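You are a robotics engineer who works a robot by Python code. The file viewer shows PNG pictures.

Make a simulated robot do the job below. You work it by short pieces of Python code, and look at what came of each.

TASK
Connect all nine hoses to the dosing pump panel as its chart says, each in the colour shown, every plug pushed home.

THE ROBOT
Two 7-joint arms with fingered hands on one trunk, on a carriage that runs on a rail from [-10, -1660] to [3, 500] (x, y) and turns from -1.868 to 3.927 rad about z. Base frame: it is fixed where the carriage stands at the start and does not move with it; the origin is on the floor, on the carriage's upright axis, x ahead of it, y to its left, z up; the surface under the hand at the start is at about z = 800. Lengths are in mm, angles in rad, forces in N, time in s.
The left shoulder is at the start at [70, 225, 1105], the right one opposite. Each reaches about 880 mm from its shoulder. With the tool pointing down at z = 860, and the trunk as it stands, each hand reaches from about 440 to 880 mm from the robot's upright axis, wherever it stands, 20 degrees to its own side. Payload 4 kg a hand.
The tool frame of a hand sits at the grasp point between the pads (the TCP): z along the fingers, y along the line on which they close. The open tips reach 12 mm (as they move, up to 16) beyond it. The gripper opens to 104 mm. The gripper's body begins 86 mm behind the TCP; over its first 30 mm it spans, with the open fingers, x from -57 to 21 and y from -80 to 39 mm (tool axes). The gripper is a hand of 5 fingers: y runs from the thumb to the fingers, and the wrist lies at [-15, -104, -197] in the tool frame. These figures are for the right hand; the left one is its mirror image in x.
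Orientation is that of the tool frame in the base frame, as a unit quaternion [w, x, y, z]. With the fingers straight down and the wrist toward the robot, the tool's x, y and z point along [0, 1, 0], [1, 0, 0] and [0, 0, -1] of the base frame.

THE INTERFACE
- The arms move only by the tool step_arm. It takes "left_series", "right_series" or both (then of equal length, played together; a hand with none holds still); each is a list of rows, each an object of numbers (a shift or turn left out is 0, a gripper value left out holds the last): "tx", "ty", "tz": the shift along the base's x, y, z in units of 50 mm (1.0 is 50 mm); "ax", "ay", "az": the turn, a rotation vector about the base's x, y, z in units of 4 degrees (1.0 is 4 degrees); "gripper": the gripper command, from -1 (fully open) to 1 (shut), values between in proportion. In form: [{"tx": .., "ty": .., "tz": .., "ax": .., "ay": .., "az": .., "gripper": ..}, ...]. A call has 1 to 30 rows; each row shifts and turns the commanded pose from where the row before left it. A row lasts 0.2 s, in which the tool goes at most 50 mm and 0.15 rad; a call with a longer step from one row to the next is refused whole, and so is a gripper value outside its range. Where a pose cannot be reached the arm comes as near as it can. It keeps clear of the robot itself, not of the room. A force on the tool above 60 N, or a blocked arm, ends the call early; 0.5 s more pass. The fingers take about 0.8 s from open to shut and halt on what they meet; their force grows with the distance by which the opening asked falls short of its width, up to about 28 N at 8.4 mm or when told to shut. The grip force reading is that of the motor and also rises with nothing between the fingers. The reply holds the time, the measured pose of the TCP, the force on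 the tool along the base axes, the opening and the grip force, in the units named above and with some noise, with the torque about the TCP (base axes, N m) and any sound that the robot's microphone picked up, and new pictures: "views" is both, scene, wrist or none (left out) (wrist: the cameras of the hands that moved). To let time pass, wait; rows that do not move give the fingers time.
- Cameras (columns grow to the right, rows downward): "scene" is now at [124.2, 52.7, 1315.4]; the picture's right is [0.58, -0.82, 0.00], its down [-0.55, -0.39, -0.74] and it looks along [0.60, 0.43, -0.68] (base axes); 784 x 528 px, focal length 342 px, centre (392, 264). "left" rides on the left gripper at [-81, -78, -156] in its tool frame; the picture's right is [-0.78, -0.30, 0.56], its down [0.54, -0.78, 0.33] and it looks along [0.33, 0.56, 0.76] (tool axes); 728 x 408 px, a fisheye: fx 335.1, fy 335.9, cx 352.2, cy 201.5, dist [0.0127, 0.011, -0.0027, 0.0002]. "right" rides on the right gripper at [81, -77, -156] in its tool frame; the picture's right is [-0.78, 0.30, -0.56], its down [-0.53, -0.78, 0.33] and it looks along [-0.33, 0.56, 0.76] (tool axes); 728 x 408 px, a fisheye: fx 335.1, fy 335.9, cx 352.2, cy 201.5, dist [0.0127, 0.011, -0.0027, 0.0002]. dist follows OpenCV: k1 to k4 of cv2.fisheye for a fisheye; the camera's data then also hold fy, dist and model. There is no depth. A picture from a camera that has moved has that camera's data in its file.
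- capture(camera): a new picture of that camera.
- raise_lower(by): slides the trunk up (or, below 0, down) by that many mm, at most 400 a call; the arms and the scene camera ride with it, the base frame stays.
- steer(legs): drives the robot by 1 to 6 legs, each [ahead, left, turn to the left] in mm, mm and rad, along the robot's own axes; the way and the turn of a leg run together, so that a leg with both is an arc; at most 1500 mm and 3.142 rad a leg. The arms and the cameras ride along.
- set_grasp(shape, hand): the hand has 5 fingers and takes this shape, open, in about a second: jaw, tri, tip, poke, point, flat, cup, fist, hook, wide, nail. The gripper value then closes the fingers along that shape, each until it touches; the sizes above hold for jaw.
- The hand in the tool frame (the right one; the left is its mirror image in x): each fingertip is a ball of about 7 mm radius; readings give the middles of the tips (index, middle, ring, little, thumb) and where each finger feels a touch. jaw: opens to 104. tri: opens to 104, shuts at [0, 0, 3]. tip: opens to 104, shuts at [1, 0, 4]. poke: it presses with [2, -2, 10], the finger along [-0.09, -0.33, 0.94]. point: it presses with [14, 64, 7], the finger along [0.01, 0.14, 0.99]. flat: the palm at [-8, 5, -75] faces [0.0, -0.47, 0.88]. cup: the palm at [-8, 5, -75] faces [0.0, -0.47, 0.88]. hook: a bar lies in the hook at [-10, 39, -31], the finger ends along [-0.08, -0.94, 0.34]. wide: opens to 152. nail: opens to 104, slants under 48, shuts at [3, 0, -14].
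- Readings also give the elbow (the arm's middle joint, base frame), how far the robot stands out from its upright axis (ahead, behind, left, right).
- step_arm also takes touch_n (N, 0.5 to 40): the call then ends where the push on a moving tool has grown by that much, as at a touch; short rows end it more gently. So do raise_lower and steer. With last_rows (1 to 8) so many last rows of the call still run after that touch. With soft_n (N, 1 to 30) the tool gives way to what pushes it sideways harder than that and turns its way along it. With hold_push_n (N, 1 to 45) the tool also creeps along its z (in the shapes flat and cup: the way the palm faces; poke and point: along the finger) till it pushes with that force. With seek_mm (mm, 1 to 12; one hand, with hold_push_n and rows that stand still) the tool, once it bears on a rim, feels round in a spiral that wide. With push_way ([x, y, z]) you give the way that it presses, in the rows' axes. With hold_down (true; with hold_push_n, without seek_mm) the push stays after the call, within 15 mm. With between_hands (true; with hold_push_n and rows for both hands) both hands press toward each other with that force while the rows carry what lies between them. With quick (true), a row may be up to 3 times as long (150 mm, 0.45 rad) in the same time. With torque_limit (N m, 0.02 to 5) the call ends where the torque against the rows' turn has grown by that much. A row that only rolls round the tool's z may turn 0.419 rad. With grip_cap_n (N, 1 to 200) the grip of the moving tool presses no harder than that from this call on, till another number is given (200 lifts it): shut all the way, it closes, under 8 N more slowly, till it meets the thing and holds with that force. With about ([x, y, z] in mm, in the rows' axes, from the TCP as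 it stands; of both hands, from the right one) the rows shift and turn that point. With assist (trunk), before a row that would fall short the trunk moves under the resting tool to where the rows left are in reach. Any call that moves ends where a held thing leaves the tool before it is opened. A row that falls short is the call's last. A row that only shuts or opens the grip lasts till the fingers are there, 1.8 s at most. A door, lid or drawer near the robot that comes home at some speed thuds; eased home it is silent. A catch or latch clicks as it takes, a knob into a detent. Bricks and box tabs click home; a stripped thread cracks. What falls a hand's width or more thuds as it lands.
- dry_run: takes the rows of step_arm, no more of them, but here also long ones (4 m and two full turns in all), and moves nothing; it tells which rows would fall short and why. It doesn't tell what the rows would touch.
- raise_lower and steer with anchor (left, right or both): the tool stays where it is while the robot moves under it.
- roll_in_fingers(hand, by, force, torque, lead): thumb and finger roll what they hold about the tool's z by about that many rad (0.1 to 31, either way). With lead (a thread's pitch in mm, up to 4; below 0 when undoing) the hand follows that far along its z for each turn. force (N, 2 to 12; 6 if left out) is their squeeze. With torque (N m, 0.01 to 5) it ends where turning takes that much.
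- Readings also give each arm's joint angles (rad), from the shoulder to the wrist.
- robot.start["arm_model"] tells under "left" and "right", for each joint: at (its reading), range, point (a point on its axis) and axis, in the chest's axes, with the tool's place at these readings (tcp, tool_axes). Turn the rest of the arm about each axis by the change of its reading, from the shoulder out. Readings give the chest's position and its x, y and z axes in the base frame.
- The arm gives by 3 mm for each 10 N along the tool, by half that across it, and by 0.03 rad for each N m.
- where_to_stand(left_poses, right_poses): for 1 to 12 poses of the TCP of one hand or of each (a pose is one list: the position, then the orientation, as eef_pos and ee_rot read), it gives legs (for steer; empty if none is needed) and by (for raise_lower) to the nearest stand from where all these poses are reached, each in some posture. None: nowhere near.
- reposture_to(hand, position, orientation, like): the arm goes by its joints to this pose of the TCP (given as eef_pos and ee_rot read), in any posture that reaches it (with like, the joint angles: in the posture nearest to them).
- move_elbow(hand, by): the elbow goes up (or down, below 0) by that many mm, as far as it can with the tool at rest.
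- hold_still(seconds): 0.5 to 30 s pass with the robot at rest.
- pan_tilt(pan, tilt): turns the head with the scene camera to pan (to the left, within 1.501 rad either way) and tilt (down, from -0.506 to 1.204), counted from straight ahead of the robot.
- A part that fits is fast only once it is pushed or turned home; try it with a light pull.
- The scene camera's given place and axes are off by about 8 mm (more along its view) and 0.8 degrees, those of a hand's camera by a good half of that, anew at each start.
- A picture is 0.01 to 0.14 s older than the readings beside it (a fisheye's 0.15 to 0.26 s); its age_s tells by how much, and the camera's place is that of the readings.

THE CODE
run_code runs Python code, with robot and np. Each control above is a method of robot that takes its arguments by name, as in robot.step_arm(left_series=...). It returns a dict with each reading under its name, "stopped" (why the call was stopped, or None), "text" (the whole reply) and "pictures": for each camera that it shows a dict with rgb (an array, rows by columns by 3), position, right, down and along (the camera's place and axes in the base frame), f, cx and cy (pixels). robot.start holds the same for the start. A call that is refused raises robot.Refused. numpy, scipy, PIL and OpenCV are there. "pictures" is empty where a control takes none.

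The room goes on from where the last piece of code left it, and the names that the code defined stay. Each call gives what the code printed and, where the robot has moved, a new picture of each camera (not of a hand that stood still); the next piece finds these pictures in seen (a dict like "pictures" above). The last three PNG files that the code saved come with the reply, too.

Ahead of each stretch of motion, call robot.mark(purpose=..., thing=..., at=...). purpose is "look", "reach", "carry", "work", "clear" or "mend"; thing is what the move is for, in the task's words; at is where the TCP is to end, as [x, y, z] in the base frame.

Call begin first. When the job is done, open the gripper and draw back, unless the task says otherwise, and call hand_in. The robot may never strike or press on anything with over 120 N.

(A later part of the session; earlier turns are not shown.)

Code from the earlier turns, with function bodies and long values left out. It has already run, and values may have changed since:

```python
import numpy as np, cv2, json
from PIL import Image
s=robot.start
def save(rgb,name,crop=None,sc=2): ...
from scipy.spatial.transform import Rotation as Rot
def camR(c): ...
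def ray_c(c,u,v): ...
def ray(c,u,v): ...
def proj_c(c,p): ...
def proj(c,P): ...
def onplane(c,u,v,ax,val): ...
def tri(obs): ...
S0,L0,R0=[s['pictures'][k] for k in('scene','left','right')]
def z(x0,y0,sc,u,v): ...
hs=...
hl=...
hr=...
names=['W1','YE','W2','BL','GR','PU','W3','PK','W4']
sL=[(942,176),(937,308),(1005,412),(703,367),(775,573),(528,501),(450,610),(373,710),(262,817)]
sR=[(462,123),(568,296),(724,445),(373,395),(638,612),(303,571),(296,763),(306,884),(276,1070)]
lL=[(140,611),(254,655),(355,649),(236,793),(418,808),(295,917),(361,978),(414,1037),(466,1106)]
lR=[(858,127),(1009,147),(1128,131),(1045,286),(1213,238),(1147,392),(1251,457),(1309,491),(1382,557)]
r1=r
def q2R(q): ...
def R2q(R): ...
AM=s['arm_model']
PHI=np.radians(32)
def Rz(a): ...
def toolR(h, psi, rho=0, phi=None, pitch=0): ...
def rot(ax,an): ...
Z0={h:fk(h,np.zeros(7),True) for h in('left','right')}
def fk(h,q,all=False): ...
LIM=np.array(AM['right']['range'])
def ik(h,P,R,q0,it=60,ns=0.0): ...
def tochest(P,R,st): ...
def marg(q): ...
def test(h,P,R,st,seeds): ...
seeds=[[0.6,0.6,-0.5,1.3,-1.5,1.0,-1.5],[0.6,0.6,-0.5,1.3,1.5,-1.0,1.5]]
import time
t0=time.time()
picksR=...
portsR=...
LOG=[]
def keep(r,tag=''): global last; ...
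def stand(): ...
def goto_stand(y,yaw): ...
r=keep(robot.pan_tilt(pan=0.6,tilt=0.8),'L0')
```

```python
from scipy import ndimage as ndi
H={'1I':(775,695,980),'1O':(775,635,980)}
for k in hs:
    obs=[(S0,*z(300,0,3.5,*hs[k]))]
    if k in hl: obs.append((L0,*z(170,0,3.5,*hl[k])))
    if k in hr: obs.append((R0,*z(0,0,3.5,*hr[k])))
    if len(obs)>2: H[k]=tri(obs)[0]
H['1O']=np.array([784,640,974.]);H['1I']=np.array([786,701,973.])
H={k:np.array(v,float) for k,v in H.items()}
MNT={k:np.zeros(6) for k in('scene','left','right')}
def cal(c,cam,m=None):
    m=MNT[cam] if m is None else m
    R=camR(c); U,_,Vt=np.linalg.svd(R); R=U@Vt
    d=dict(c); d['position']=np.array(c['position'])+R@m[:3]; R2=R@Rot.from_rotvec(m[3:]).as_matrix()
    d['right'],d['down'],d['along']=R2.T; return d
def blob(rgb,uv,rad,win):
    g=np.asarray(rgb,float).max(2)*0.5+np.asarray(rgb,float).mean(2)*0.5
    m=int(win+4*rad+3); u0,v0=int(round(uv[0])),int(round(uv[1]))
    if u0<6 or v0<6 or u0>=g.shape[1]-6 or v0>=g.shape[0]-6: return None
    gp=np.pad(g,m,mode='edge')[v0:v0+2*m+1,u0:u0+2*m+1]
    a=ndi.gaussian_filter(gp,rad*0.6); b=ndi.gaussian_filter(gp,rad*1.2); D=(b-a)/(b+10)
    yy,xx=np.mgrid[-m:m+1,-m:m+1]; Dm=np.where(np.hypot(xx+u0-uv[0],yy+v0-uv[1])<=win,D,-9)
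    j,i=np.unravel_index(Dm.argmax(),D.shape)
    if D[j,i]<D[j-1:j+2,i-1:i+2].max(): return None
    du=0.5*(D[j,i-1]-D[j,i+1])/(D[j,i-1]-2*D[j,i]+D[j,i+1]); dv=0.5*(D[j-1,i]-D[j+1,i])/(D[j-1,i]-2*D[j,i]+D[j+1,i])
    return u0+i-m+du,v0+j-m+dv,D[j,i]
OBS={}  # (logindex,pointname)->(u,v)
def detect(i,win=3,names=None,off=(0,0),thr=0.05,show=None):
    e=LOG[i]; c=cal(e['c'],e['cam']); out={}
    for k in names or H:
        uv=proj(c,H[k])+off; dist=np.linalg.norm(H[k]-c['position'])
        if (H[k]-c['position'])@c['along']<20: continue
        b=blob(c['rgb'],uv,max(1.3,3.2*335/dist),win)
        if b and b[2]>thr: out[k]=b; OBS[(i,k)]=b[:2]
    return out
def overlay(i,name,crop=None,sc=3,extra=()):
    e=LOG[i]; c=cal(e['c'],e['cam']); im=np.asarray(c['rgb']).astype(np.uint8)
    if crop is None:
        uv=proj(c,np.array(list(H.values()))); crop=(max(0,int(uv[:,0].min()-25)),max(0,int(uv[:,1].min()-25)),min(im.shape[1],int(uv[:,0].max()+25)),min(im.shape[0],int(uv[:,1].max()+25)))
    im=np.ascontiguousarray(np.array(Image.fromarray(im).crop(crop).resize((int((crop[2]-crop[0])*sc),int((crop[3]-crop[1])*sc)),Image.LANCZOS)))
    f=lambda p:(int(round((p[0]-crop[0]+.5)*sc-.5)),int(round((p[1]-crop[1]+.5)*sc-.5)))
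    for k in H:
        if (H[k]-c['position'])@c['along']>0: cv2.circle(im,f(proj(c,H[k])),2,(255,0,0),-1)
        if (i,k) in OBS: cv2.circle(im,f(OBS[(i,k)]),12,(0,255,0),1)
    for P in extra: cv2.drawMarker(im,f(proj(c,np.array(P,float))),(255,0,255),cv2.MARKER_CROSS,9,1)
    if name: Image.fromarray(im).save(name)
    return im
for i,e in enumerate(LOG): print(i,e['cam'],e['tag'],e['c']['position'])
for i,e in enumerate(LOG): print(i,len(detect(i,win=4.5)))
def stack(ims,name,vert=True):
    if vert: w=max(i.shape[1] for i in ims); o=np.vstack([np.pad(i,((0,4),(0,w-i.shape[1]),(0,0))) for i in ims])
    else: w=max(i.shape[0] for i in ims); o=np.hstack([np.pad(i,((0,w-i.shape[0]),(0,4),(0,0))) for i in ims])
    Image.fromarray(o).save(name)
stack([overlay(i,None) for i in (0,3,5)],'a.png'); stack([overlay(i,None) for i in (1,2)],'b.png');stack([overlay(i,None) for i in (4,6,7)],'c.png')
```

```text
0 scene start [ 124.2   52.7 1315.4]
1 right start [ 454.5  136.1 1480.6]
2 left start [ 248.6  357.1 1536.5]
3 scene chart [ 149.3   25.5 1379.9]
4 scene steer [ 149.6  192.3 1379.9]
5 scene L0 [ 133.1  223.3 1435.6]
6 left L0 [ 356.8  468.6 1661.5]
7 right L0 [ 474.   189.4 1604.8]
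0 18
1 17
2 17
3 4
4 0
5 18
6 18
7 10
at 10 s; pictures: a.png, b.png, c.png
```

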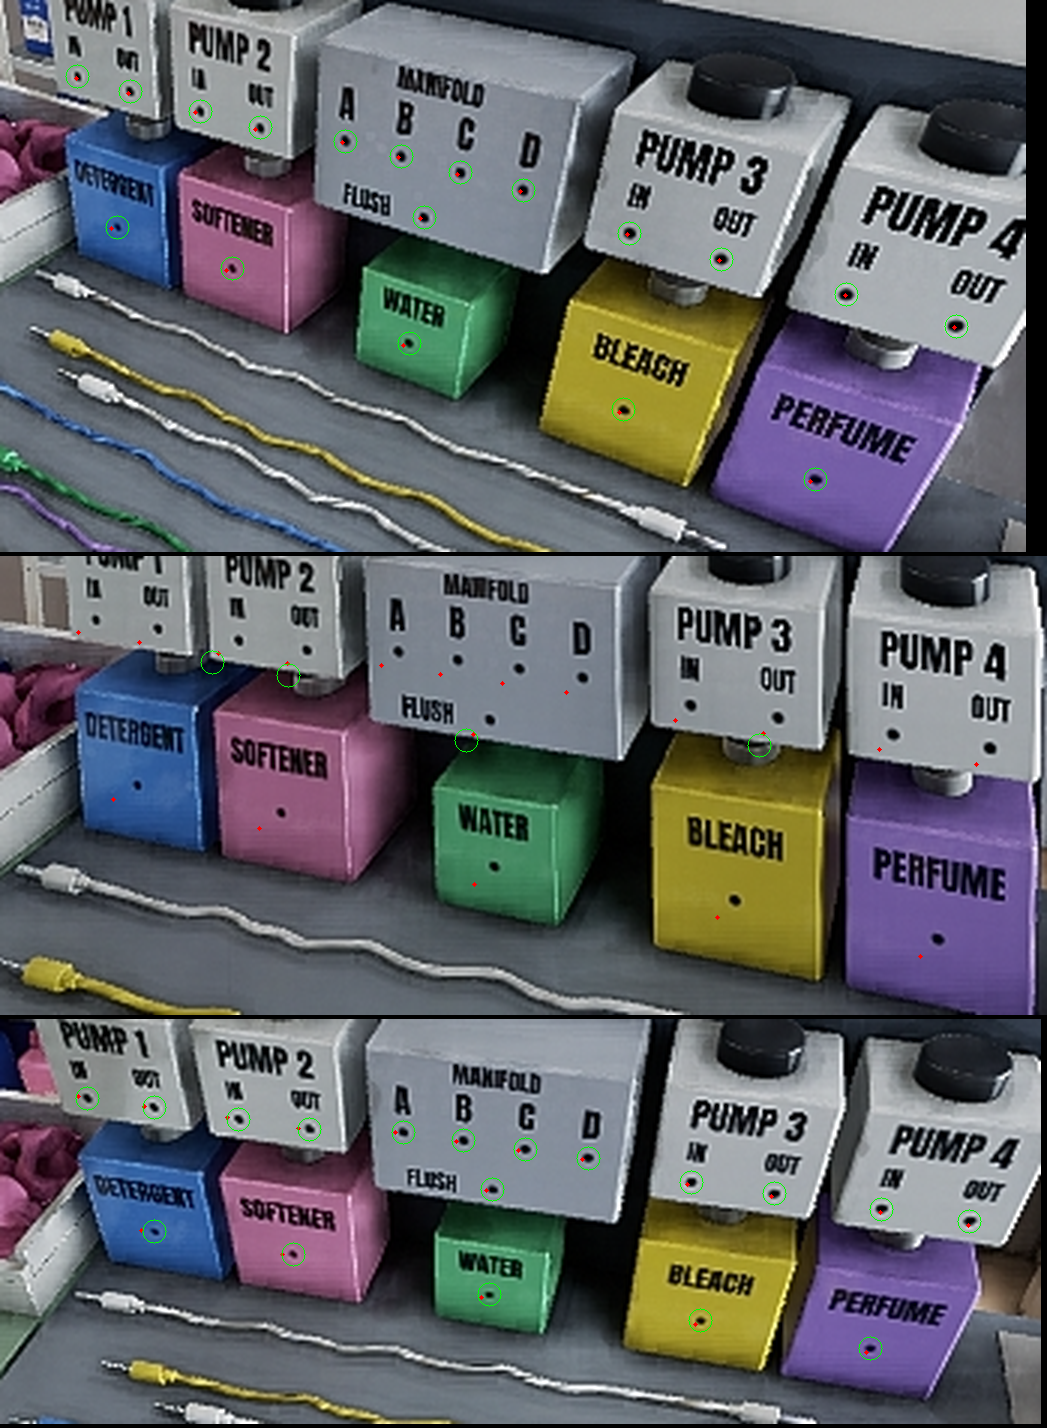

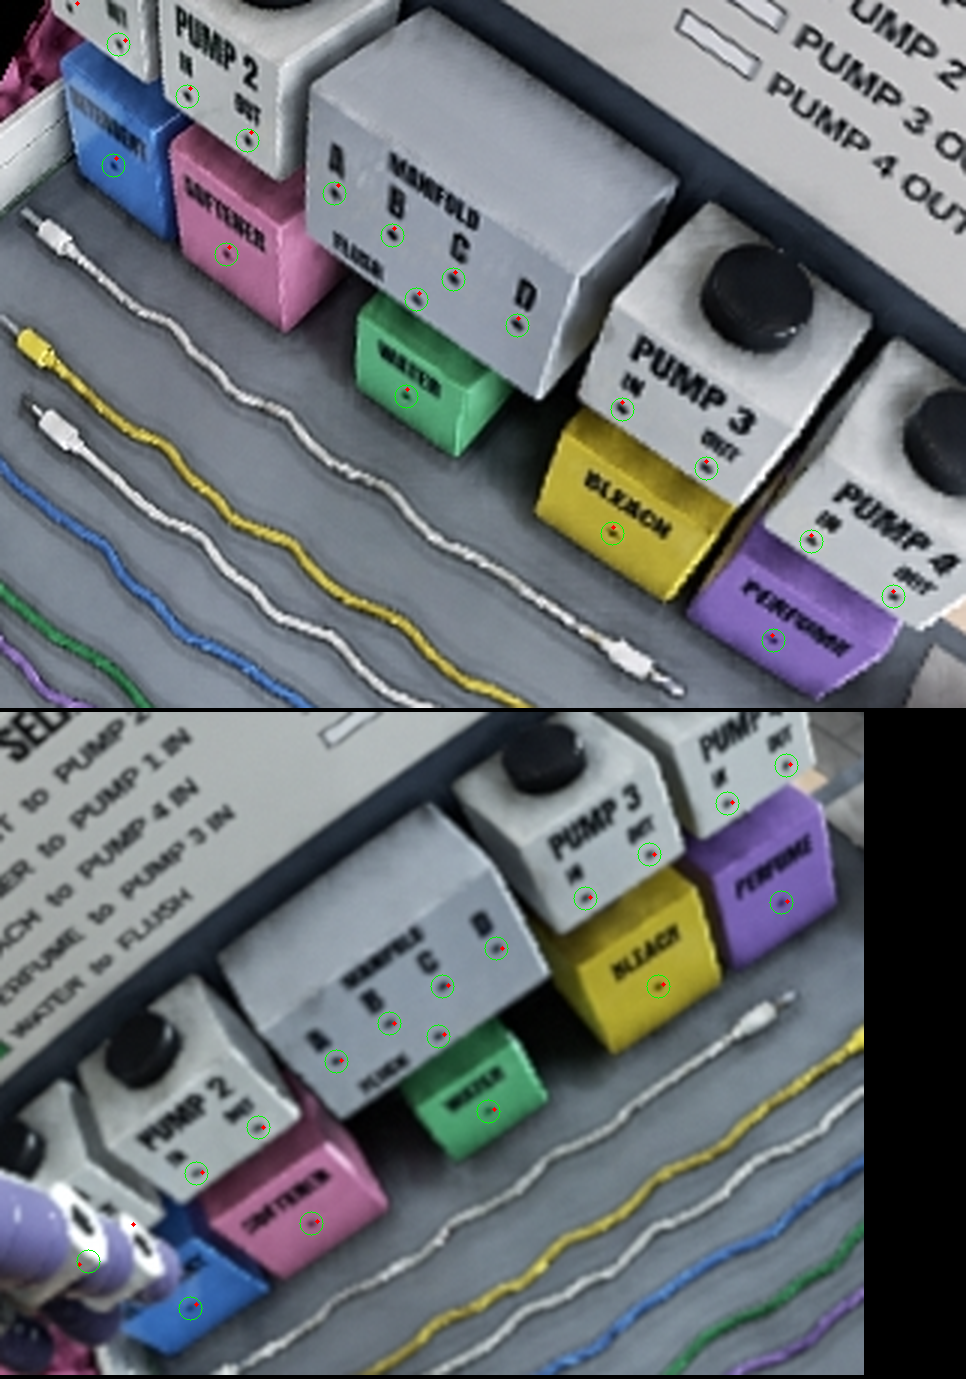

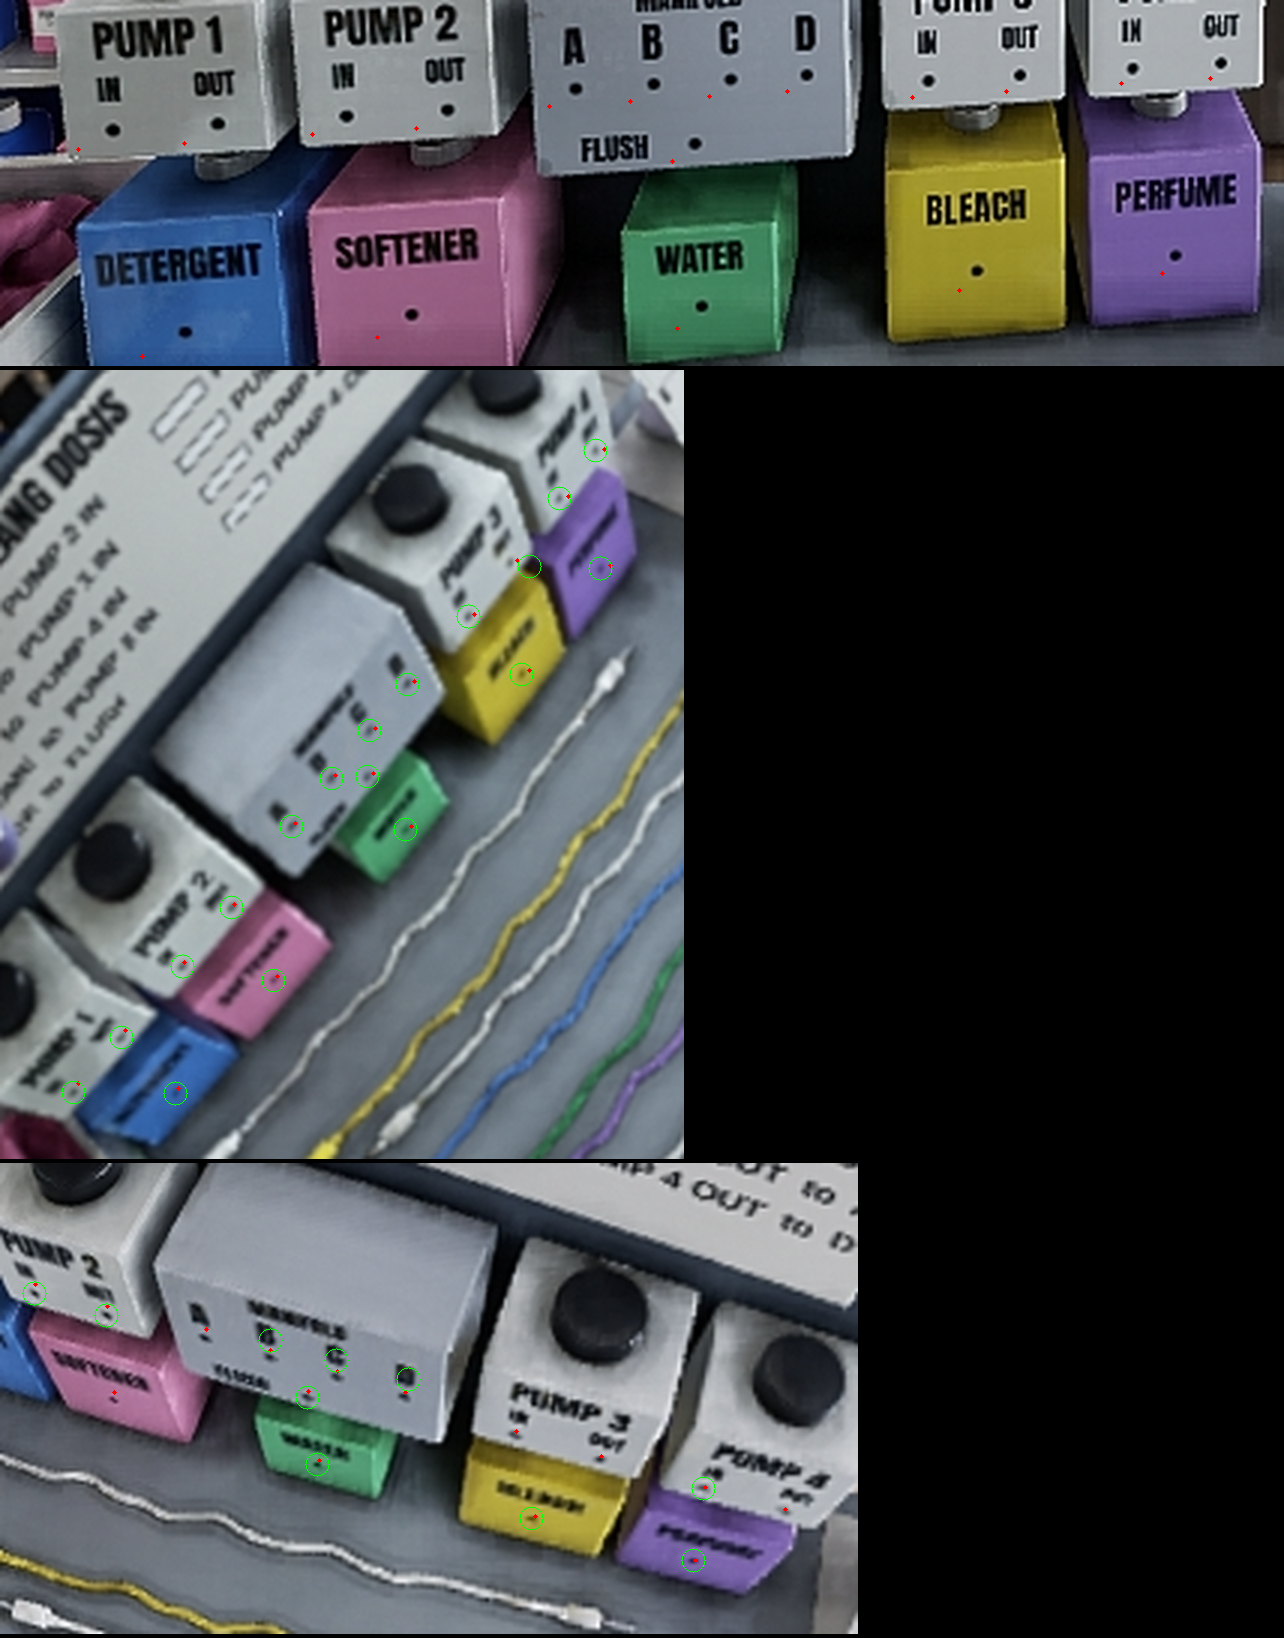

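```python
for k in list(OBS):
    if k[0] in(3,7) or k in[(2,'1I'),(6,'3O')]: del OBS[k]
print(len(detect(3,win=3,off=(5.8,-5))),len(detect(4,win=4.5,off=(7,-6))),len(detect(7,win=1.8,off=(0,2.2),thr=0.03)))
INT={k:np.zeros(2) for k in MNT}
def cal(c,cam,m=None,it=None,dp=None):
    m=MNT[cam] if m is None else m; it=INT[cam] if it is None else it
    if dp is not None: m=m+dp
    R=camR(c); U,_,Vt=np.linalg.svd(R); R=U@Vt
    d=dict(c); d['position']=np.array(c['position'])+R@m[:3]; R2=R@Rot.from_rotvec(m[3:]).as_matrix()
    d['right'],d['down'],d['along']=R2.T; d['f']=c['f']*(1+it[0]); d['k1']=it[1]
    if 'fy' in c: d['fy']=c['fy']*(1+it[0])
    return d
_pc=proj_c; _rc=ray_c
def proj_c(c,p):
    if c.get('model')=='fisheye': return _pc(c,p)
    p=np.atleast_2d(p); x=p[:,:2]/p[:,2:]; x=x*(1+c.get('k1',0)*(x**2).sum(1,keepdims=True))
    return x*c['f']+[c['cx'],c['cy']]
def ray_c(c,u,v):
    if c.get('model')=='fisheye': return _rc(c,u,v)
    xd=np.array([u-c['cx'],v-c['cy']])/c['f']; x=xd.copy()
    for i in range(8): x=xd/(1+c.get('k1',0)*(x@x))
    d=np.r_[x,1]; return d/np.linalg.norm(d)
PTS={}  # other points
DP={}
def BA(sf=1e-5,sk=1e-5,sp=0.4,sr=0.0008,verbose=True,commit=True):
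    cams=list(MNT); allp={**H,**PTS}; pn=[k for k in allp if any(o[1]==k for o in OBS)]; ims=sorted({o[0] for o in OBS})
    by={i:[k for (j,k) in OBS if j==i] for i in ims}; uv={i:np.array([OBS[(i,k)] for k in by[i]]) for i in ims}; idx={i:[pn.index(k) for k in by[i]] for i in ims}
    x0=np.r_[np.concatenate([np.r_[MNT[c],INT[c]] for c in cams]),np.concatenate([allp[k] for k in pn]),np.zeros(6*len(ims))]
    n1=24+3*len(pn)
    def f(x,det=False):
        P=x[24:n1].reshape(-1,3); out=[];dd={}
        for n,i in enumerate(ims):
            e=LOG[i]; ci=cams.index(e['cam']); dp=x[n1+6*n:n1+6*n+6]
            c=cal(e['c'],e['cam'],x[8*ci:8*ci+6],x[8*ci+6:8*ci+8],dp)
            r=proj(c,P[idx[i]])-uv[i]; dd[i]=r; r=r.ravel()/0.3; out.append(np.sign(r)*np.sqrt(4*np.log1p(r*r/4))); out.append(dp/np.r_[[sp]*3,[sr]*3])
        for ci,c in enumerate(cams):
            sg=np.r_[6,6,9,[0.012]*3,sf,sk] if c=='scene' else np.r_[3.5,3.5,5,[0.007]*3,sf,1e-3]
            out.append(x[8*ci:8*ci+8]/sg)
        out.append((x[24:n1]-x0[24:n1])/100)
        return dd if det else np.concatenate(out)
    from scipy.sparse import lil_matrix
    Sp=lil_matrix((len(f(x0)),len(x0)),dtype=int); r_=0
    for n,i in enumerate(ims):
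        ci=cams.index(LOG[i]['cam'])
        for j in idx[i]:
            Sp[r_:r_+2,8*ci:8*ci+8]=1;Sp[r_:r_+2,24+3*j:27+3*j]=1;Sp[r_:r_+2,n1+6*n:n1+6*n+6]=1; r_+=2
        for j in range(6): Sp[r_,n1+6*n+j]=1; r_+=1
    for j in range(n1): Sp[r_,j]=1;r_+=1
    from scipy.optimize._numdiff import approx_derivative,group_columns
    Sp=Sp.tocsr(); g=group_columns(Sp); x=x0.copy()
    for it in range(25):
        J=approx_derivative(f,x,method='2-point',abs_step=1e-6,sparsity=(Sp,g)).toarray(); r=f(x); dx=-np.linalg.solve(J.T@J,J.T@r); st=1
        while (f(x+st*dx)**2).sum()>r@r and st>1e-3: st/=2
        x+=st*dx
        if np.abs(st*dx).max()<0.01: break
    sd=np.sqrt(np.diag(np.linalg.inv(J.T@J))); dd=f(x,True)
    if verbose:
        print('cost',round((f(x)**2).sum(),1),'n',2*len(OBS))
        for ci,c in enumerate(cams): print(c,x[8*ci:8*ci+3],sd[8*ci:8*ci+3],np.degrees(x[8*ci+3:8*ci+6]),(x[8*ci+6:8*ci+8]*100))
        print({i:round(float(np.sqrt((dd[i]**2).mean())),2) for i in ims})
        if verbose>1:
            for j,k in enumerate(pn): print(k,x[24+3*j:27+3*j],sd[24+3*j:27+3*j])
            for n,i in enumerate(ims): print(i,LOG[i]['cam'],x[n1+6*n:n1+6*n+3],x[n1+6*n+3:n1+6*n+6]*1000)
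    if commit:
        for ci,c in enumerate(cams): MNT[c]=x[8*ci:8*ci+6].copy();INT[c]=x[8*ci+6:8*ci+8].copy()
        for j,k in enumerate(pn): (H if k in H else PTS)[k]=x[24+3*j:27+3*j].copy()
        for n,i in enumerate(ims): DP[i]=x[n1+6*n:n1+6*n+6].copy()
    return {(i,k):dd[i][j] for i in ims for j,k in enumerate(by[i])}
BA(commit=False);BA(sf=0.02,commit=False); rs=BA(sf=0.02,sk=0.05,verbose=2,commit=False)
print({k:v for k,v in rs.items() if np.abs(v).max()>1})
```

```text
18 15 12
cost 31.9 n 262
scene [ -0.07  -0.5  -14.7 ] [1.69 1.29 1.04] [-0.08 -0.37  0.47] [-0. -0.]
left [ 0.4  -1.86  5.85] [2.21 1.99 1.53] [ 0.23  0.52 -0.19] [0. 0.]
right [ 4.28  0.3  -2.87] [1.66 1.81 1.89] [ 0.59  0.14 -0.26] [-0.  0.]
{0: 0.07, 1: 0.12, 2: 0.07, 3: 0.06, 4: 0.06, 5: 0.05, 6: 0.09, 7: 0.13}
cost 29.9 n 262
scene [ -0.11  -0.73 -13.32] [1.73 1.36 2.66] [-0.05 -0.34  0.49] [-0.21 -0.  ]
left [-0.05 -1.87  3.23] [2.3  2.06 3.99] [ 0.27  0.53 -0.19] [0.29 0.  ]
right [ 2.83 -0.3  -0.32] [2.18 1.91 2.92] [ 0.56  0.32 -0.23] [-0.52  0.  ]
{0: 0.07, 1: 0.11, 2: 0.07, 3: 0.06, 4: 0.06, 5: 0.05, 6: 0.09, 7: 0.13}
cost 29.6 n 262
scene [ -0.41  -0.58 -12.59] [1.82 1.39 2.99] [-0.05 -0.33  0.48] [-0.29 -0.11]
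left [-0.03 -1.86  3.23] [2.3  2.06 3.99] [ 0.26  0.53 -0.19] [0.29 0.  ]
right [ 2.73 -0.32 -0.35] [2.18 1.91 2.92] [ 0.55  0.32 -0.24] [-0.52  0.  ]
{0: 0.07, 1: 0.11, 2: 0.07, 3: 0.06, 4: 0.06, 5: 0.05, 6: 0.09, 7: 0.13}
1I [773.28 692.62 987.44] [2.3  2.99 3.64]
1O [773.3  632.81 987.38] [2.17 2.72 3.52]
2I [772.83 557.58 987.33] [2.03 2.48 3.4 ]
2O [772.56 497.53 987.46] [1.94 2.29 3.26]
A [772.13 419.29 996.44] [1.84 2.1  3.11]
B [771.89 371.39 996.43] [1.8  2.01 3.04]
C [771.7  323.16 996.21] [1.77 1.93 2.97]
D [771.38 275.17 996.27] [1.75 1.85 2.91]
F [772.19 347.35 954.18] [1.83 1.98 3.15]
3I [771.4  197.14 987.11] [1.76 1.74 2.84]
3O [771.25 136.93 986.91] [1.81 1.67 2.78]
4I [770.58  61.75 987.05] [1.9  1.58 2.73]
4O [770.48   1.61 986.84] [1.94 1.53 2.67]
DET [773.94 663.84 850.49] [2.35 3.04 4.19]
SOF [772.58 527.85 851.41] [2.11 2.5  3.88]
WAT [772.33 347.64 840.45] [1.96 2.03 3.6 ]
BLE [770.93 167.21 850.92] [1.97 1.71 3.34]
PER [771.03  31.7  850.17] [2.11 1.54 3.26]
0 scene [-0.05 -0.    0.06] [-0.11 -0.08  0.03]
1 right [0.03 0.01 0.03] [ 0.11  0.08 -0.07]
2 left [0.   0.03 0.02] [-0.1   0.03  0.02]
3 scene [-0.05  0.07  0.06] [-0.09  0.03  0.11]
4 scene [ 0.09 -0.   -0.09] [-0.01  0.08 -0.05]
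5 scene [ 0.   -0.07 -0.05] [ 0.21 -0.06 -0.06]
6 left [-0.   -0.05 -0.  ] [ 0.16  0.09 -0.06]
7 right [ 0.01 -0.01 -0.03] [ 0.02 -0.01  0.02]
{}
at 10 s; pictures: none, as the robot has not moved
```

```python
rs=BA(verbose=2)
def C(i): return cal(LOG[i]['c'],LOG[i]['cam'])
def warp(c,O,ex,ey,w,h,sc):
    # image of plane: O centre, ex right, ey down, w,h in mm
    xs=(np.arange(int(w*sc))-w*sc/2+.5)/sc; ys=(np.arange(int(h*sc))-h*sc/2+.5)/sc
    P=np.array(O,float)+xs[None,:,None]*np.array(ex,float)+ys[:,None,None]*np.array(ey,float)
    uv=proj(c,P.reshape(-1,3)).reshape(P.shape[0],P.shape[1],2).astype(np.float32)
    return cv2.remap(np.asarray(c['rgb']).astype(np.uint8),uv[...,0],uv[...,1],cv2.INTER_CUBIC)
def ortho(i,x0,x1,y0,y1,zz=807,sc=2,grid=50):
    im=warp(C(i),[(x0+x1)/2,(y0+y1)/2,zz],[0,-1,0],[-1,0,0],y1-y0,x1-x0,sc)
    for y in range(int(np.ceil(y0/grid)*grid),int(y1),grid):
        u=int((y1-y)*sc); cv2.line(im,(u,0),(u,8),(255,0,0),1); cv2.putText(im,str(y),(u-12,20),0,0.4,(255,255,0),1)
        for x in range(int(np.ceil(x0/grid)*grid),int(x1),grid): cv2.circle(im,(u,int((x1-x)*sc)),1,(255,0,0),-1)
    for x in range(int(np.ceil(x0/grid)*grid),int(x1),grid): cv2.putText(im,str(x),(0,int((x1-x)*sc)+4),0,0.4,(255,255,0),1)
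    return im
Image.fromarray(ortho(5,280,800,-120,780,sc=1.7)).save('a.png')
Image.fromarray(ortho(2,280,800,-120,780,sc=1.7)).save('b.png')
S0c,L0c=C(0),C(2)
PL={}
for i,n in enumerate(names):
    a=z(200,170,7,*sL[i]); b=z(320,70,4,*lL[i]); c=z(440,250,5,*sR[i]); d=z(320,70,4,*lR[i])
    PL[n+'L']=tri([(S0c,*a),(L0c,*b)])[0];PL[n+'R']=tri([(S0c,*c),(L0c,*d)])[0]; print(n,PL[n+'L'],PL[n+'R'])
```

```text
cost 31.9 n 262
scene [ -0.07  -0.5  -14.7 ] [1.69 1.29 1.04] [-0.08 -0.37  0.47] [-0. -0.]
left [ 0.4  -1.86  5.85] [2.21 1.99 1.53] [ 0.23  0.52 -0.19] [0. 0.]
right [ 4.28  0.3  -2.87] [1.66 1.81 1.89] [ 0.59  0.14 -0.26] [-0.  0.]
{0: 0.07, 1: 0.12, 2: 0.07, 3: 0.06, 4: 0.06, 5: 0.05, 6: 0.09, 7: 0.13}
1I [773.36 692.96 986.61] [2.28 2.91 3.48]
1O [773.4  633.15 986.54] [2.15 2.65 3.37]
2I [772.85 557.84 986.55] [2.   2.44 3.28]
2O [772.56 497.79 986.71] [1.91 2.25 3.15]
A [772.13 419.53 995.73] [1.82 2.07 3.01]
B [771.88 371.61 995.73] [1.77 1.98 2.94]
C [771.7  323.36 995.53] [1.74 1.9  2.88]
D [771.38 275.34 995.6 ] [1.73 1.83 2.82]
F [772.17 347.54 953.48] [1.8  1.96 3.06]
3I [771.4  197.27 986.46] [1.74 1.73 2.77]
3O [771.24 137.03 986.3 ] [1.79 1.65 2.71]
4I [770.54  61.82 986.5 ] [1.88 1.57 2.66]
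4O [770.44   1.7  986.32] [1.93 1.52 2.61]
DET [774.02 664.18 849.52] [2.31 2.95 4.04]
SOF [772.54 528.04 850.61] [2.07 2.45 3.77]
WAT [772.22 347.79 839.79] [1.93 2.   3.51]
BLE [770.74 167.34 850.41] [1.95 1.7  3.27]
PER [770.8   31.87 849.78] [2.09 1.54 3.19]
0 scene [-0.04 -0.01  0.1 ] [-0.02 -0.05  0.16]
1 right [0.01 0.03 0.04] [ 0.11  0.06 -0.15]
2 left [0.01 0.02 0.02] [-0.11  0.04  0.01]
3 scene [-0.06  0.08  0.06] [-0.18 -0.06  0.05]
4 scene [ 0.08  0.   -0.1 ] [-0.07  0.05 -0.07]
5 scene [ 0.01 -0.08 -0.09] [ 0.27  0.03 -0.1 ]
6 left [-0.   -0.05  0.02] [ 0.16  0.08 -0.05]
7 right [ 0.04 -0.02 -0.06] [ 0.02 -0.02  0.09]
W1 [715.92 680.82 809.55] [717.98 108.68 807.21]
YE [640.45 615.6  811.6 ] [645.1   43.19 807.75]
W2 [608.52 554.21 808.09] [606.54 -23.16 808.53]
BL [564.38 662.19 810.42] [557.99  87.75 806.68]
GR [499.08 560.15 806.01] [521.28 -15.55 807.43]
PU [475.6  656.09 808.57] [471.59  80.99 808.55]
W3 [422.87 631.58 809.15] [406.94  56.62 809.8 ]
PK [378.46 615.77 807.1 ] [373.75  40.43 809.27]
W4 [328.95 602.27 809.43] [322.15  28.12 808.97]
at 10 s; pictures: a.png, b.png
```

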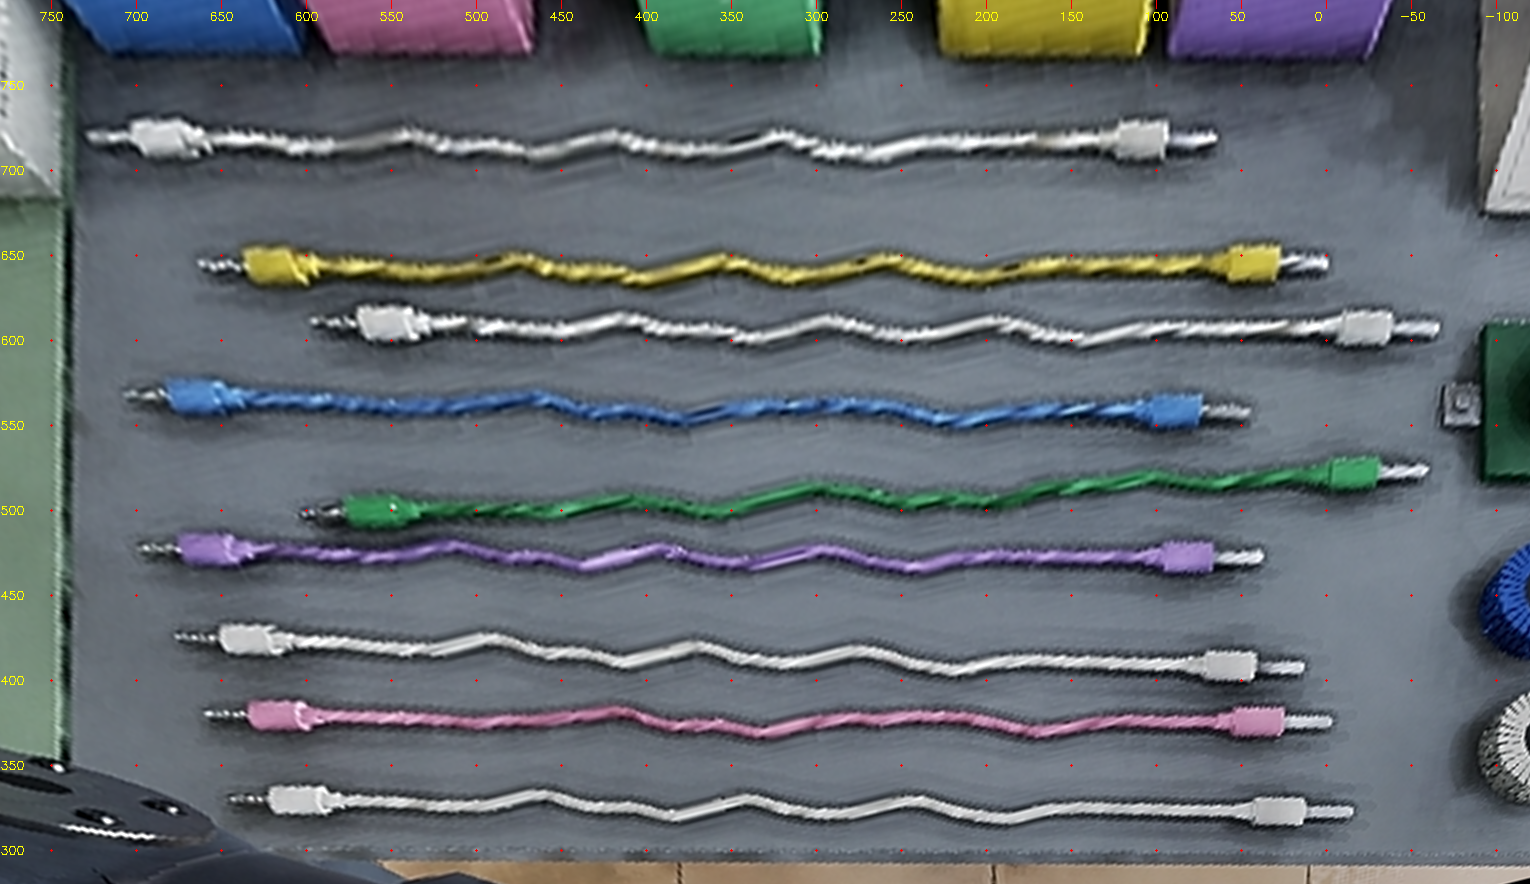

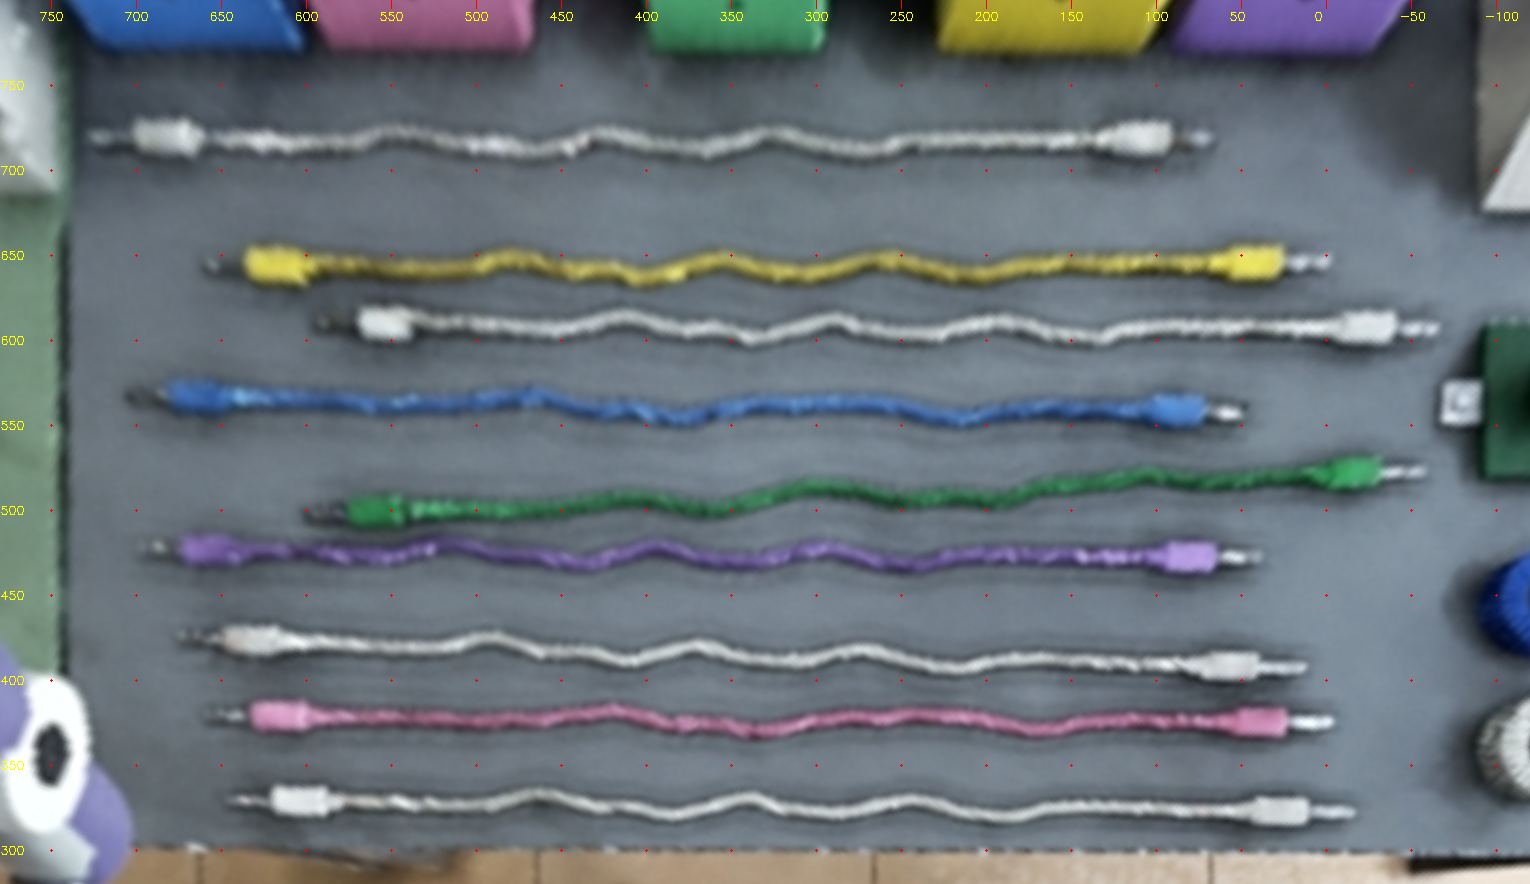

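```python
from scipy.spatial.transform import Slerp
GR={'left':-1.0,'right':-1.0}
def gval(w): return float(np.clip(1-2*w/104,-1,1))
def pose(h,r=None):
    r=last if r is None else r
    return np.array(r[h+'_eef_pos'],float),q2R(r[h+'_ee_rot'])
def dense(p0,R0,wps,rnd=0.5):
    P=[np.array(p0,float)]+[np.array(w[0],float) for w in wps]; Rs=[R0]
    for w in wps: Rs.append(Rs[-1] if w[1] is None else w[1])
    Q=[Rot.from_matrix(R).as_quat() for R in Rs]
    for i in range(1,len(Q)):
        if Q[i]@Q[i-1]<0: Q[i]=-Q[i]
    X=[np.r_[p,q] for p,q in zip(P,Q)]; out=[]; cur=X[0]
    for i in range(1,len(X)-1):
        rr=wps[i-1][2] if len(wps[i-1])>2 else 60
        fa=min(rnd,rr/max(1e-6,np.linalg.norm(P[i]-P[i-1]))); fb=min(rnd,rr/max(1e-6,np.linalg.norm(P[i+1]-P[i])))
        a=X[i]+(X[i-1]-X[i])*fa; b=X[i]+(X[i+1]-X[i])*fb
        out+=[cur+(a-cur)*t for t in np.linspace(0,1,60,endpoint=False)]
        out+=[(1-t)**2*a+2*t*(1-t)*X[i]+t*t*b for t in np.linspace(0,1,40,endpoint=False)]; cur=b
    out+=[cur+(X[-1]-cur)*t for t in np.linspace(0,1,61)]
    return np.array(out)
def plen(D,v,w):
    dp=np.linalg.norm(np.diff(D[:,:3],axis=0),axis=1); Rq=Rot.from_quat(D[:,3:]); da=(Rq[1:]*Rq[:-1].inv()).magnitude()
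    return np.r_[0,np.cumsum(np.maximum(dp/v,da/w)+1e-9)]
def prof(n):
    w_=np.ones(n); 
    for i,f in enumerate((0.35,0.7)):
        if i<n: w_[i]=min(w_[i],f); w_[n-1-i]=min(w_[n-1-i],f)
    return w_
def nrows(L):
    n=1
    while prof(n).sum()<L-1e-6: n+=1
    return n
def mkrows(h,wps,g=None,v=46,w=0.135,n=None,start=None,gspan=(0,1)):
    p0,R0=pose(h) if start is None else start
    D=dense(p0,R0,wps); L=plen(D,v,w); n=max(n or 0,nrows(L[-1])); w_=prof(n); ss=np.r_[0,np.cumsum(w_)]/w_.sum()*L[-1]
    X=np.array([np.interp(ss,L,D[:,k]) for k in range(7)]).T; Rq=Rot.from_quat(X[:,3:]); rows=[]
    for i in range(n):
        dp=(X[i+1,:3]-X[i,:3])/50; da=np.degrees((Rq[i+1]*Rq[i].inv()).as_rotvec())/4
        row=dict(tx=float(dp[0]),ty=float(dp[1]),tz=float(dp[2]),ax=float(da[0]),ay=float(da[1]),az=float(da[2]))
        if g is not None:
            t=np.clip(((i+1)/n-gspan[0])/(gspan[1]-gspan[0]),0,1); row['gripper']=float(GR[h]+(g-GR[h])*t)
        rows.append(row)
    return rows
def info(r,h):
    print(h,'t',r['time'],'p',r[h+'_eef_pos'],'F',r[h+'_ft_force'],'T',r[h+'_wrist_torque'],'w',r[h+'_gripper_width'],'gf',r[h+'_finger_force'],'q',np.array(r[h+'_joint angles']),'elb',r[h+'_elbow'],'stop:',r['stopped'])
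    ex=[l for l in r['text'].split('\n') if not l.split(':')[0] in KN and l.strip()]
    if ex: print('   ',ex)
KN=[l.split(':')[0] for l in r1['text'].split('\n')]
def step(left=None,right=None,tag='',**kw):
    a={}
    if left: a['left_series']=left
    if right: a['right_series']=right
    r=keep(robot.step_arm(**a,**kw),tag)
    for h,rows in(('left',left),('right',right)):
        if rows:
            gs=[x['gripper'] for x in rows if 'gripper' in x]
            if gs: GR[h]=gs[-1]
            info(r,h)
    return r
def dry(left=None,right=None):
    a={}
    if left: a['left_series']=left
    if right: a['right_series']=right
    r=robot.dry_run(**a); return r
# finger outline from the right camera picture
e=LOG[7];c=C(7);p,R=pose('right',e['r'])
for k,uv in {'PIP':(386,171),'DIP':(367,186),'MCPback':(428,146),'back':(452,139),'prox':(400,160)}.items():
    o,d=ray(c,*uv); o=R.T@(o-p); d=R.T@d; print(k,[o+d*(x-o[0])/d[0] for x in(3,11,18)])
Rg=toolR('left',-np.pi/2)
rows=mkrows('left',[((650,200,1050),toolR('left',-np.pi/2+0.1),200),((700,112,880),Rg)],g=gval(30))
print(len(rows)); r=dry(left=rows); print(r)
```

```text
Traceback (most recent call last):
  File "code13", line 68, in <module>
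    e=LOG[7];c=C(7);p,R=pose('right',e['r'])
                        ~~~~^^^^^^^^^^^^^^^^
  File "code13", line 7, in pose
    return np.array(r[h+'_eef_pos'],float),q2R(r[h+'_ee_rot'])
                    ~^^^^^^^^^^^^^^
KeyError: 'right_eef_pos'
at 10 s; pictures: none, as the robot has not moved
```

```python
print(last.keys(), last['text'])
base=LOG[5]['r']
for i in (6,7): LOG[i]['r']={**base,**LOG[i]['r']}
last=dict(LOG[7]['r'])
def keep(r,tag=''):
    global last
    last={**last,**{a:b for a,b in r.items() if a!='pictures'}}
    for k,c in r.get('pictures',{}).items():
        LOG.append(dict(cam=k,c=c,tag=tag,r={a:b for a,b in last.items() if a!='text'}))
    return r
def cap(cam,tag=''):
    keep(robot.capture(camera=cam),tag); return len(LOG)-1
e=LOG[7];c=C(7);p,R=pose('right',e['r'])
for k,uv in {'PIP':(386,171),'DIP':(367,186),'MCPback':(428,146),'back':(452,139),'prox':(400,160)}.items():
    o,d=ray(c,*uv); o=R.T@(o-p); d=R.T@d; print(k,[o+d*(x-o[0])/d[0] for x in(3,11,18)])
Rg=toolR('left',-np.pi/2)
rows=mkrows('left',[((650,200,1050),toolR('left',-np.pi/2+0.1),200),((700,112,880),Rg)],g=gval(30))
print(len(rows)); r=dry(left=rows); print(r)
```

```text
dict_keys(['stopped', 'text', 'taken', 'pictures']) taken
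PIP [array([  3.  ,  58.64, -19.29]), array([ 11.  ,  43.81, -34.21]), array([ 18.  ,  30.84, -47.26])]
DIP [array([ 3.  , 55.3 , -0.66]), array([ 11.  ,  40.83, -17.56]), array([ 18.  ,  28.17, -32.35])]
MCPback [array([  3.  ,  56.92, -56.81]), array([ 11.  ,  42.28, -67.72]), array([ 18.  ,  29.47, -77.27])]
back [array([  3.  ,  49.74, -75.58]), array([ 11.  ,  35.86, -84.49]), array([ 18.  ,  23.72, -92.28])]
prox [array([  3.  ,  60.85, -31.96]), array([ 11.  ,  45.79, -45.52]), array([ 18.  ,  32.62, -57.39])]
19
{'stopped': None, 'text': 'left hand would fall short: row 17, 18, 19 (row 17: joint 1, 2 at its end (1 is at the shoulder); short by 40.0 mm and 0.017 rad; another posture of the arm reaches the last pose; with assist the robot looks for a place from which the rows are in reach)\nleft fingertips at the last pose, as now bent (base frame): [[757.0, 111.0, 879.0], [695.0, 145.0, 916.0], [691.0, 163.0, 914.0], [691.0, 175.0, 913.0], [639.0, 112.0, 879.0]]', 'left hand would fall short': 'row 17, 18, 19 (row 17: joint 1, 2 at its end (1 is at the shoulder); short by 40.0 mm and 0.017 rad; another posture of the arm reaches the last pose; with assist the robot looks for a place from which the rows are in reach)', 'left fingertips at the last pose, as now bent (base frame)': [[757.0, 111.0, 879.0], [695.0, 145.0, 916.0], [691.0, 163.0, 914.0], [691.0, 175.0, 913.0], [639.0, 112.0, 879.0]], 'pictures': {}}
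at 12 s; pictures: scene
```

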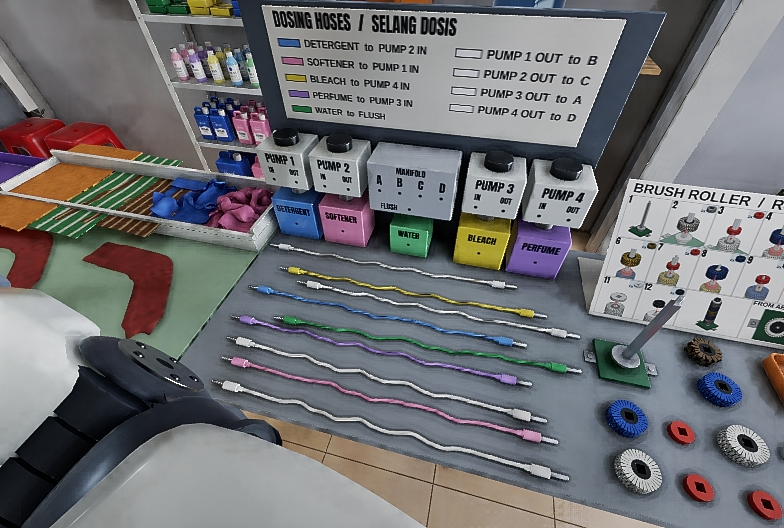

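```python
def jpath(h,q1,st=None,q0=None):
    st=st or stand(); q0=np.array(last[h+'_joint angles']) if q0 is None else q0
    for t in np.linspace(0,1,9):
        p,R,pts,_=fk(h,q0+(q1-q0)*t,True); W=lambda x:(Rz(st[1])@x+[0,st[0],st[2]]).round()
        print('  ',W(p),'wrist',W(pts[5]),'elbow',W(pts[3]))
st=stand(); print(st)
Pl=(560,210,1060); Rl=toolR('left',-np.pi/2+0.1)
ql,e,_=ik('left',*tochest(Pl,Rl,st),seeds[1],ns=0.6); print(ql,e); jpath('left',ql)
for P,R in [((718,112,810),toolR('left',-np.pi/2)),((757,2,986),toolR('left',0,.5)),((757,2,986),toolR('left',0,.3)),((757,2,986),toolR('left',0,.8)),((700,2,986),toolR('left',0,.5))]: test('left',P,R,st,[seeds[1]])
```

```text
(219.9, -0.352, 1231.2)
[ 1.    1.06 -0.96  2.27  0.76 -1.32  1.76] 0.0003992739520204227
   [ 457.  519. 1507.] wrist [ 364.  568. 1704.] elbow [ 181.  659. 1458.]
   [ 499.  571. 1432.] wrist [ 409.  612. 1633.] elbow [ 191.  692. 1412.]
   [ 537.  598. 1348.] wrist [ 452.  630. 1553.] elbow [ 207.  714. 1364.]
   [ 570.  594. 1263.] wrist [ 489.  621. 1470.] elbow [ 229.  726. 1315.]
   [ 597.  559. 1186.] wrist [ 516.  585. 1393.] elbow [ 257.  726. 1268.]
   [ 615.  497. 1124.] wrist [ 527.  527. 1327.] elbow [ 289.  715. 1225.]
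   [ 620.  412. 1081.] wrist [ 519.  455. 1277.] elbow [ 323.  693. 1189.]
   [ 603.  312. 1061.] wrist [ 491.  382. 1241.] elbow [ 358.  662. 1162.]
   [ 560.  210. 1060.] wrist [ 444.  316. 1219.] elbow [ 391.  623. 1143.]
    [ 0.71  0.44 -0.83  1.2   0.52 -0.71  1.15] err 0.000 marg 0.84 elbow [ 390.  457. 1002.]
    [ 1.34 -0.18 -0.91  0.45  0.36 -1.52  2.75] err 0.001 marg 0.22 elbow [ 423.  223. 1167.]
    [ 1.32 -0.23 -0.9   0.43  0.19 -1.65  2.7 ] err 0.059 marg 0.17 elbow [ 385.  169. 1208.]
    [ 1.15 -0.02 -0.71  0.85  0.36 -1.49  2.81] err 0.000 marg 0.19 elbow [ 434.  280. 1107.]
    [ 1.15 -0.09 -0.83  0.91  0.24 -1.78  2.84] err 0.000 marg 0.17 elbow [ 422.  255. 1107.]
at 12 s; pictures: none, as the robot has not moved
```

```python
robot.mark(purpose="reach",thing="right plug of the first white hose",at=[718,112,810])
r=keep(robot.reposture_to(hand='left',position=list(map(float,Pl)),orientation=[float(x) for x in R2q(Rl)],like=[float(x) for x in ql])); info(r,'left')
def longrows(h,wps):
    p,R=pose(h); rows=[]
    for w in wps:
        dp=(np.array(w[0])-p)/50; da=np.degrees(Rot.from_matrix(w[1]@R.T).as_rotvec())/4; p,R=np.array(w[0],float),w[1]
        rows.append(dict(zip(('tx','ty','tz','ax','ay','az'),map(float,np.r_[dp,da]))))
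    return rows
def drywp(h,wps):
    r=dry(**{h:longrows(h,wps)}); print([l for l in r['text'].split('\n') if 'fingertips' not in l])
for rho in (0.5,0.7):
    Ri=toolR('left',-0.006,rho)
    drywp('left',[((700,112,880),Rg),((718,112,810),Rg),((700,112,860),Rg),((690,10,986),Ri),((757,2,986),Ri)])
```

```text
left t 15.6 p [560.2, 210.0, 1060.1] F [0.2, 0.7, 0.2] T [-0.02, -0.01, 0.03] w 97.7 gf 0.1 q [ 0.97  1.05 -0.92  2.28  0.76 -1.33  1.74] elb [390.9, 621.7, 1137.4] stop: None
['every row is in reach']
['every row is in reach']
at 16 s; pictures: scene, left
```

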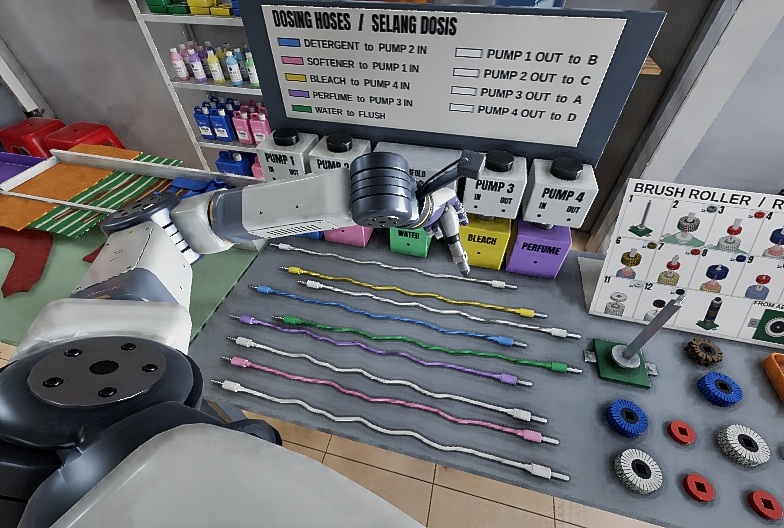

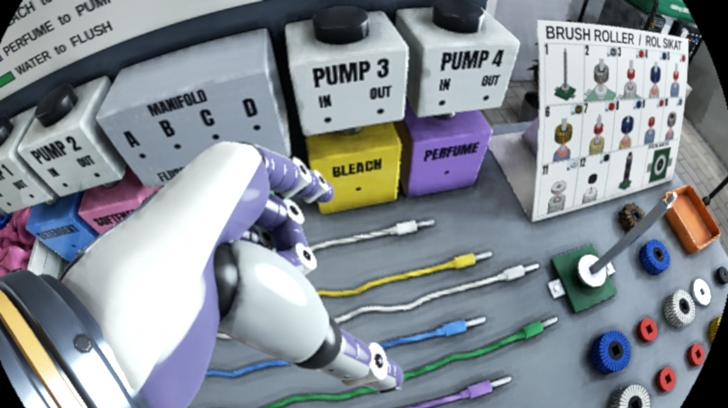

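```python
keep({'pictures':seen},'rep'); i=len(LOG)-1; print([(j,LOG[j]['cam']) for j in range(8,len(LOG))])
il=[j for j in range(8,len(LOG)) if LOG[j]['cam']=='left'][0]
print(detect(il,win=4,names=['2I','2O','A','B','C','D','3I','3O','4I','4O','BLE','PER']).keys())
r=step(left=mkrows('left',[((680,125,900),Rg,60),((708,112,845),Rg)],g=gval(28),gspan=(0,0.7)))
i2=cap('left','pre'); i3=cap('scene','pre')
print(last['left_fingertips'])
print(detect(i2,win=5,names=['3I','3O','4I','4O','BLE','PER']).keys())
stack([overlay(il,None,(0,0,728,408),1.8),overlay(i2,None,(0,0,728,408),1.8,extra=[PL['W1R']])],'a.png')
```

```text
[(8, 'scene'), (9, 'right'), (10, 'left')]
dict_keys(['2I', '2O', 'A', 'B', 'C', 'D', '3I', '3O', '4I', '4O', 'BLE', 'PER'])
left t 20.0 p [707.5, 111.0, 845.0] F [0.1, 0.0, 0.4] T [0.03, 0.0, -0.01] w 26.1 gf 0.0 q [ 0.87  0.58 -1.12  1.35  0.57 -0.74  1.41] elb [417.9, 488.5, 1047.9] stop: None
    ["left joints allow a turn about the tool's z of: [0.524, -1.745]"]
[[-0.9, 17.4, 1.9], [9.2, -3.3, -46.4], [25.3, -7.4, -55.8], [35.8, -8.2, -61.7], [-0.7, -19.0, 1.4]]
dict_keys(['3I', 'PER'])
at 20 s; pictures: scene, left, a.png
```

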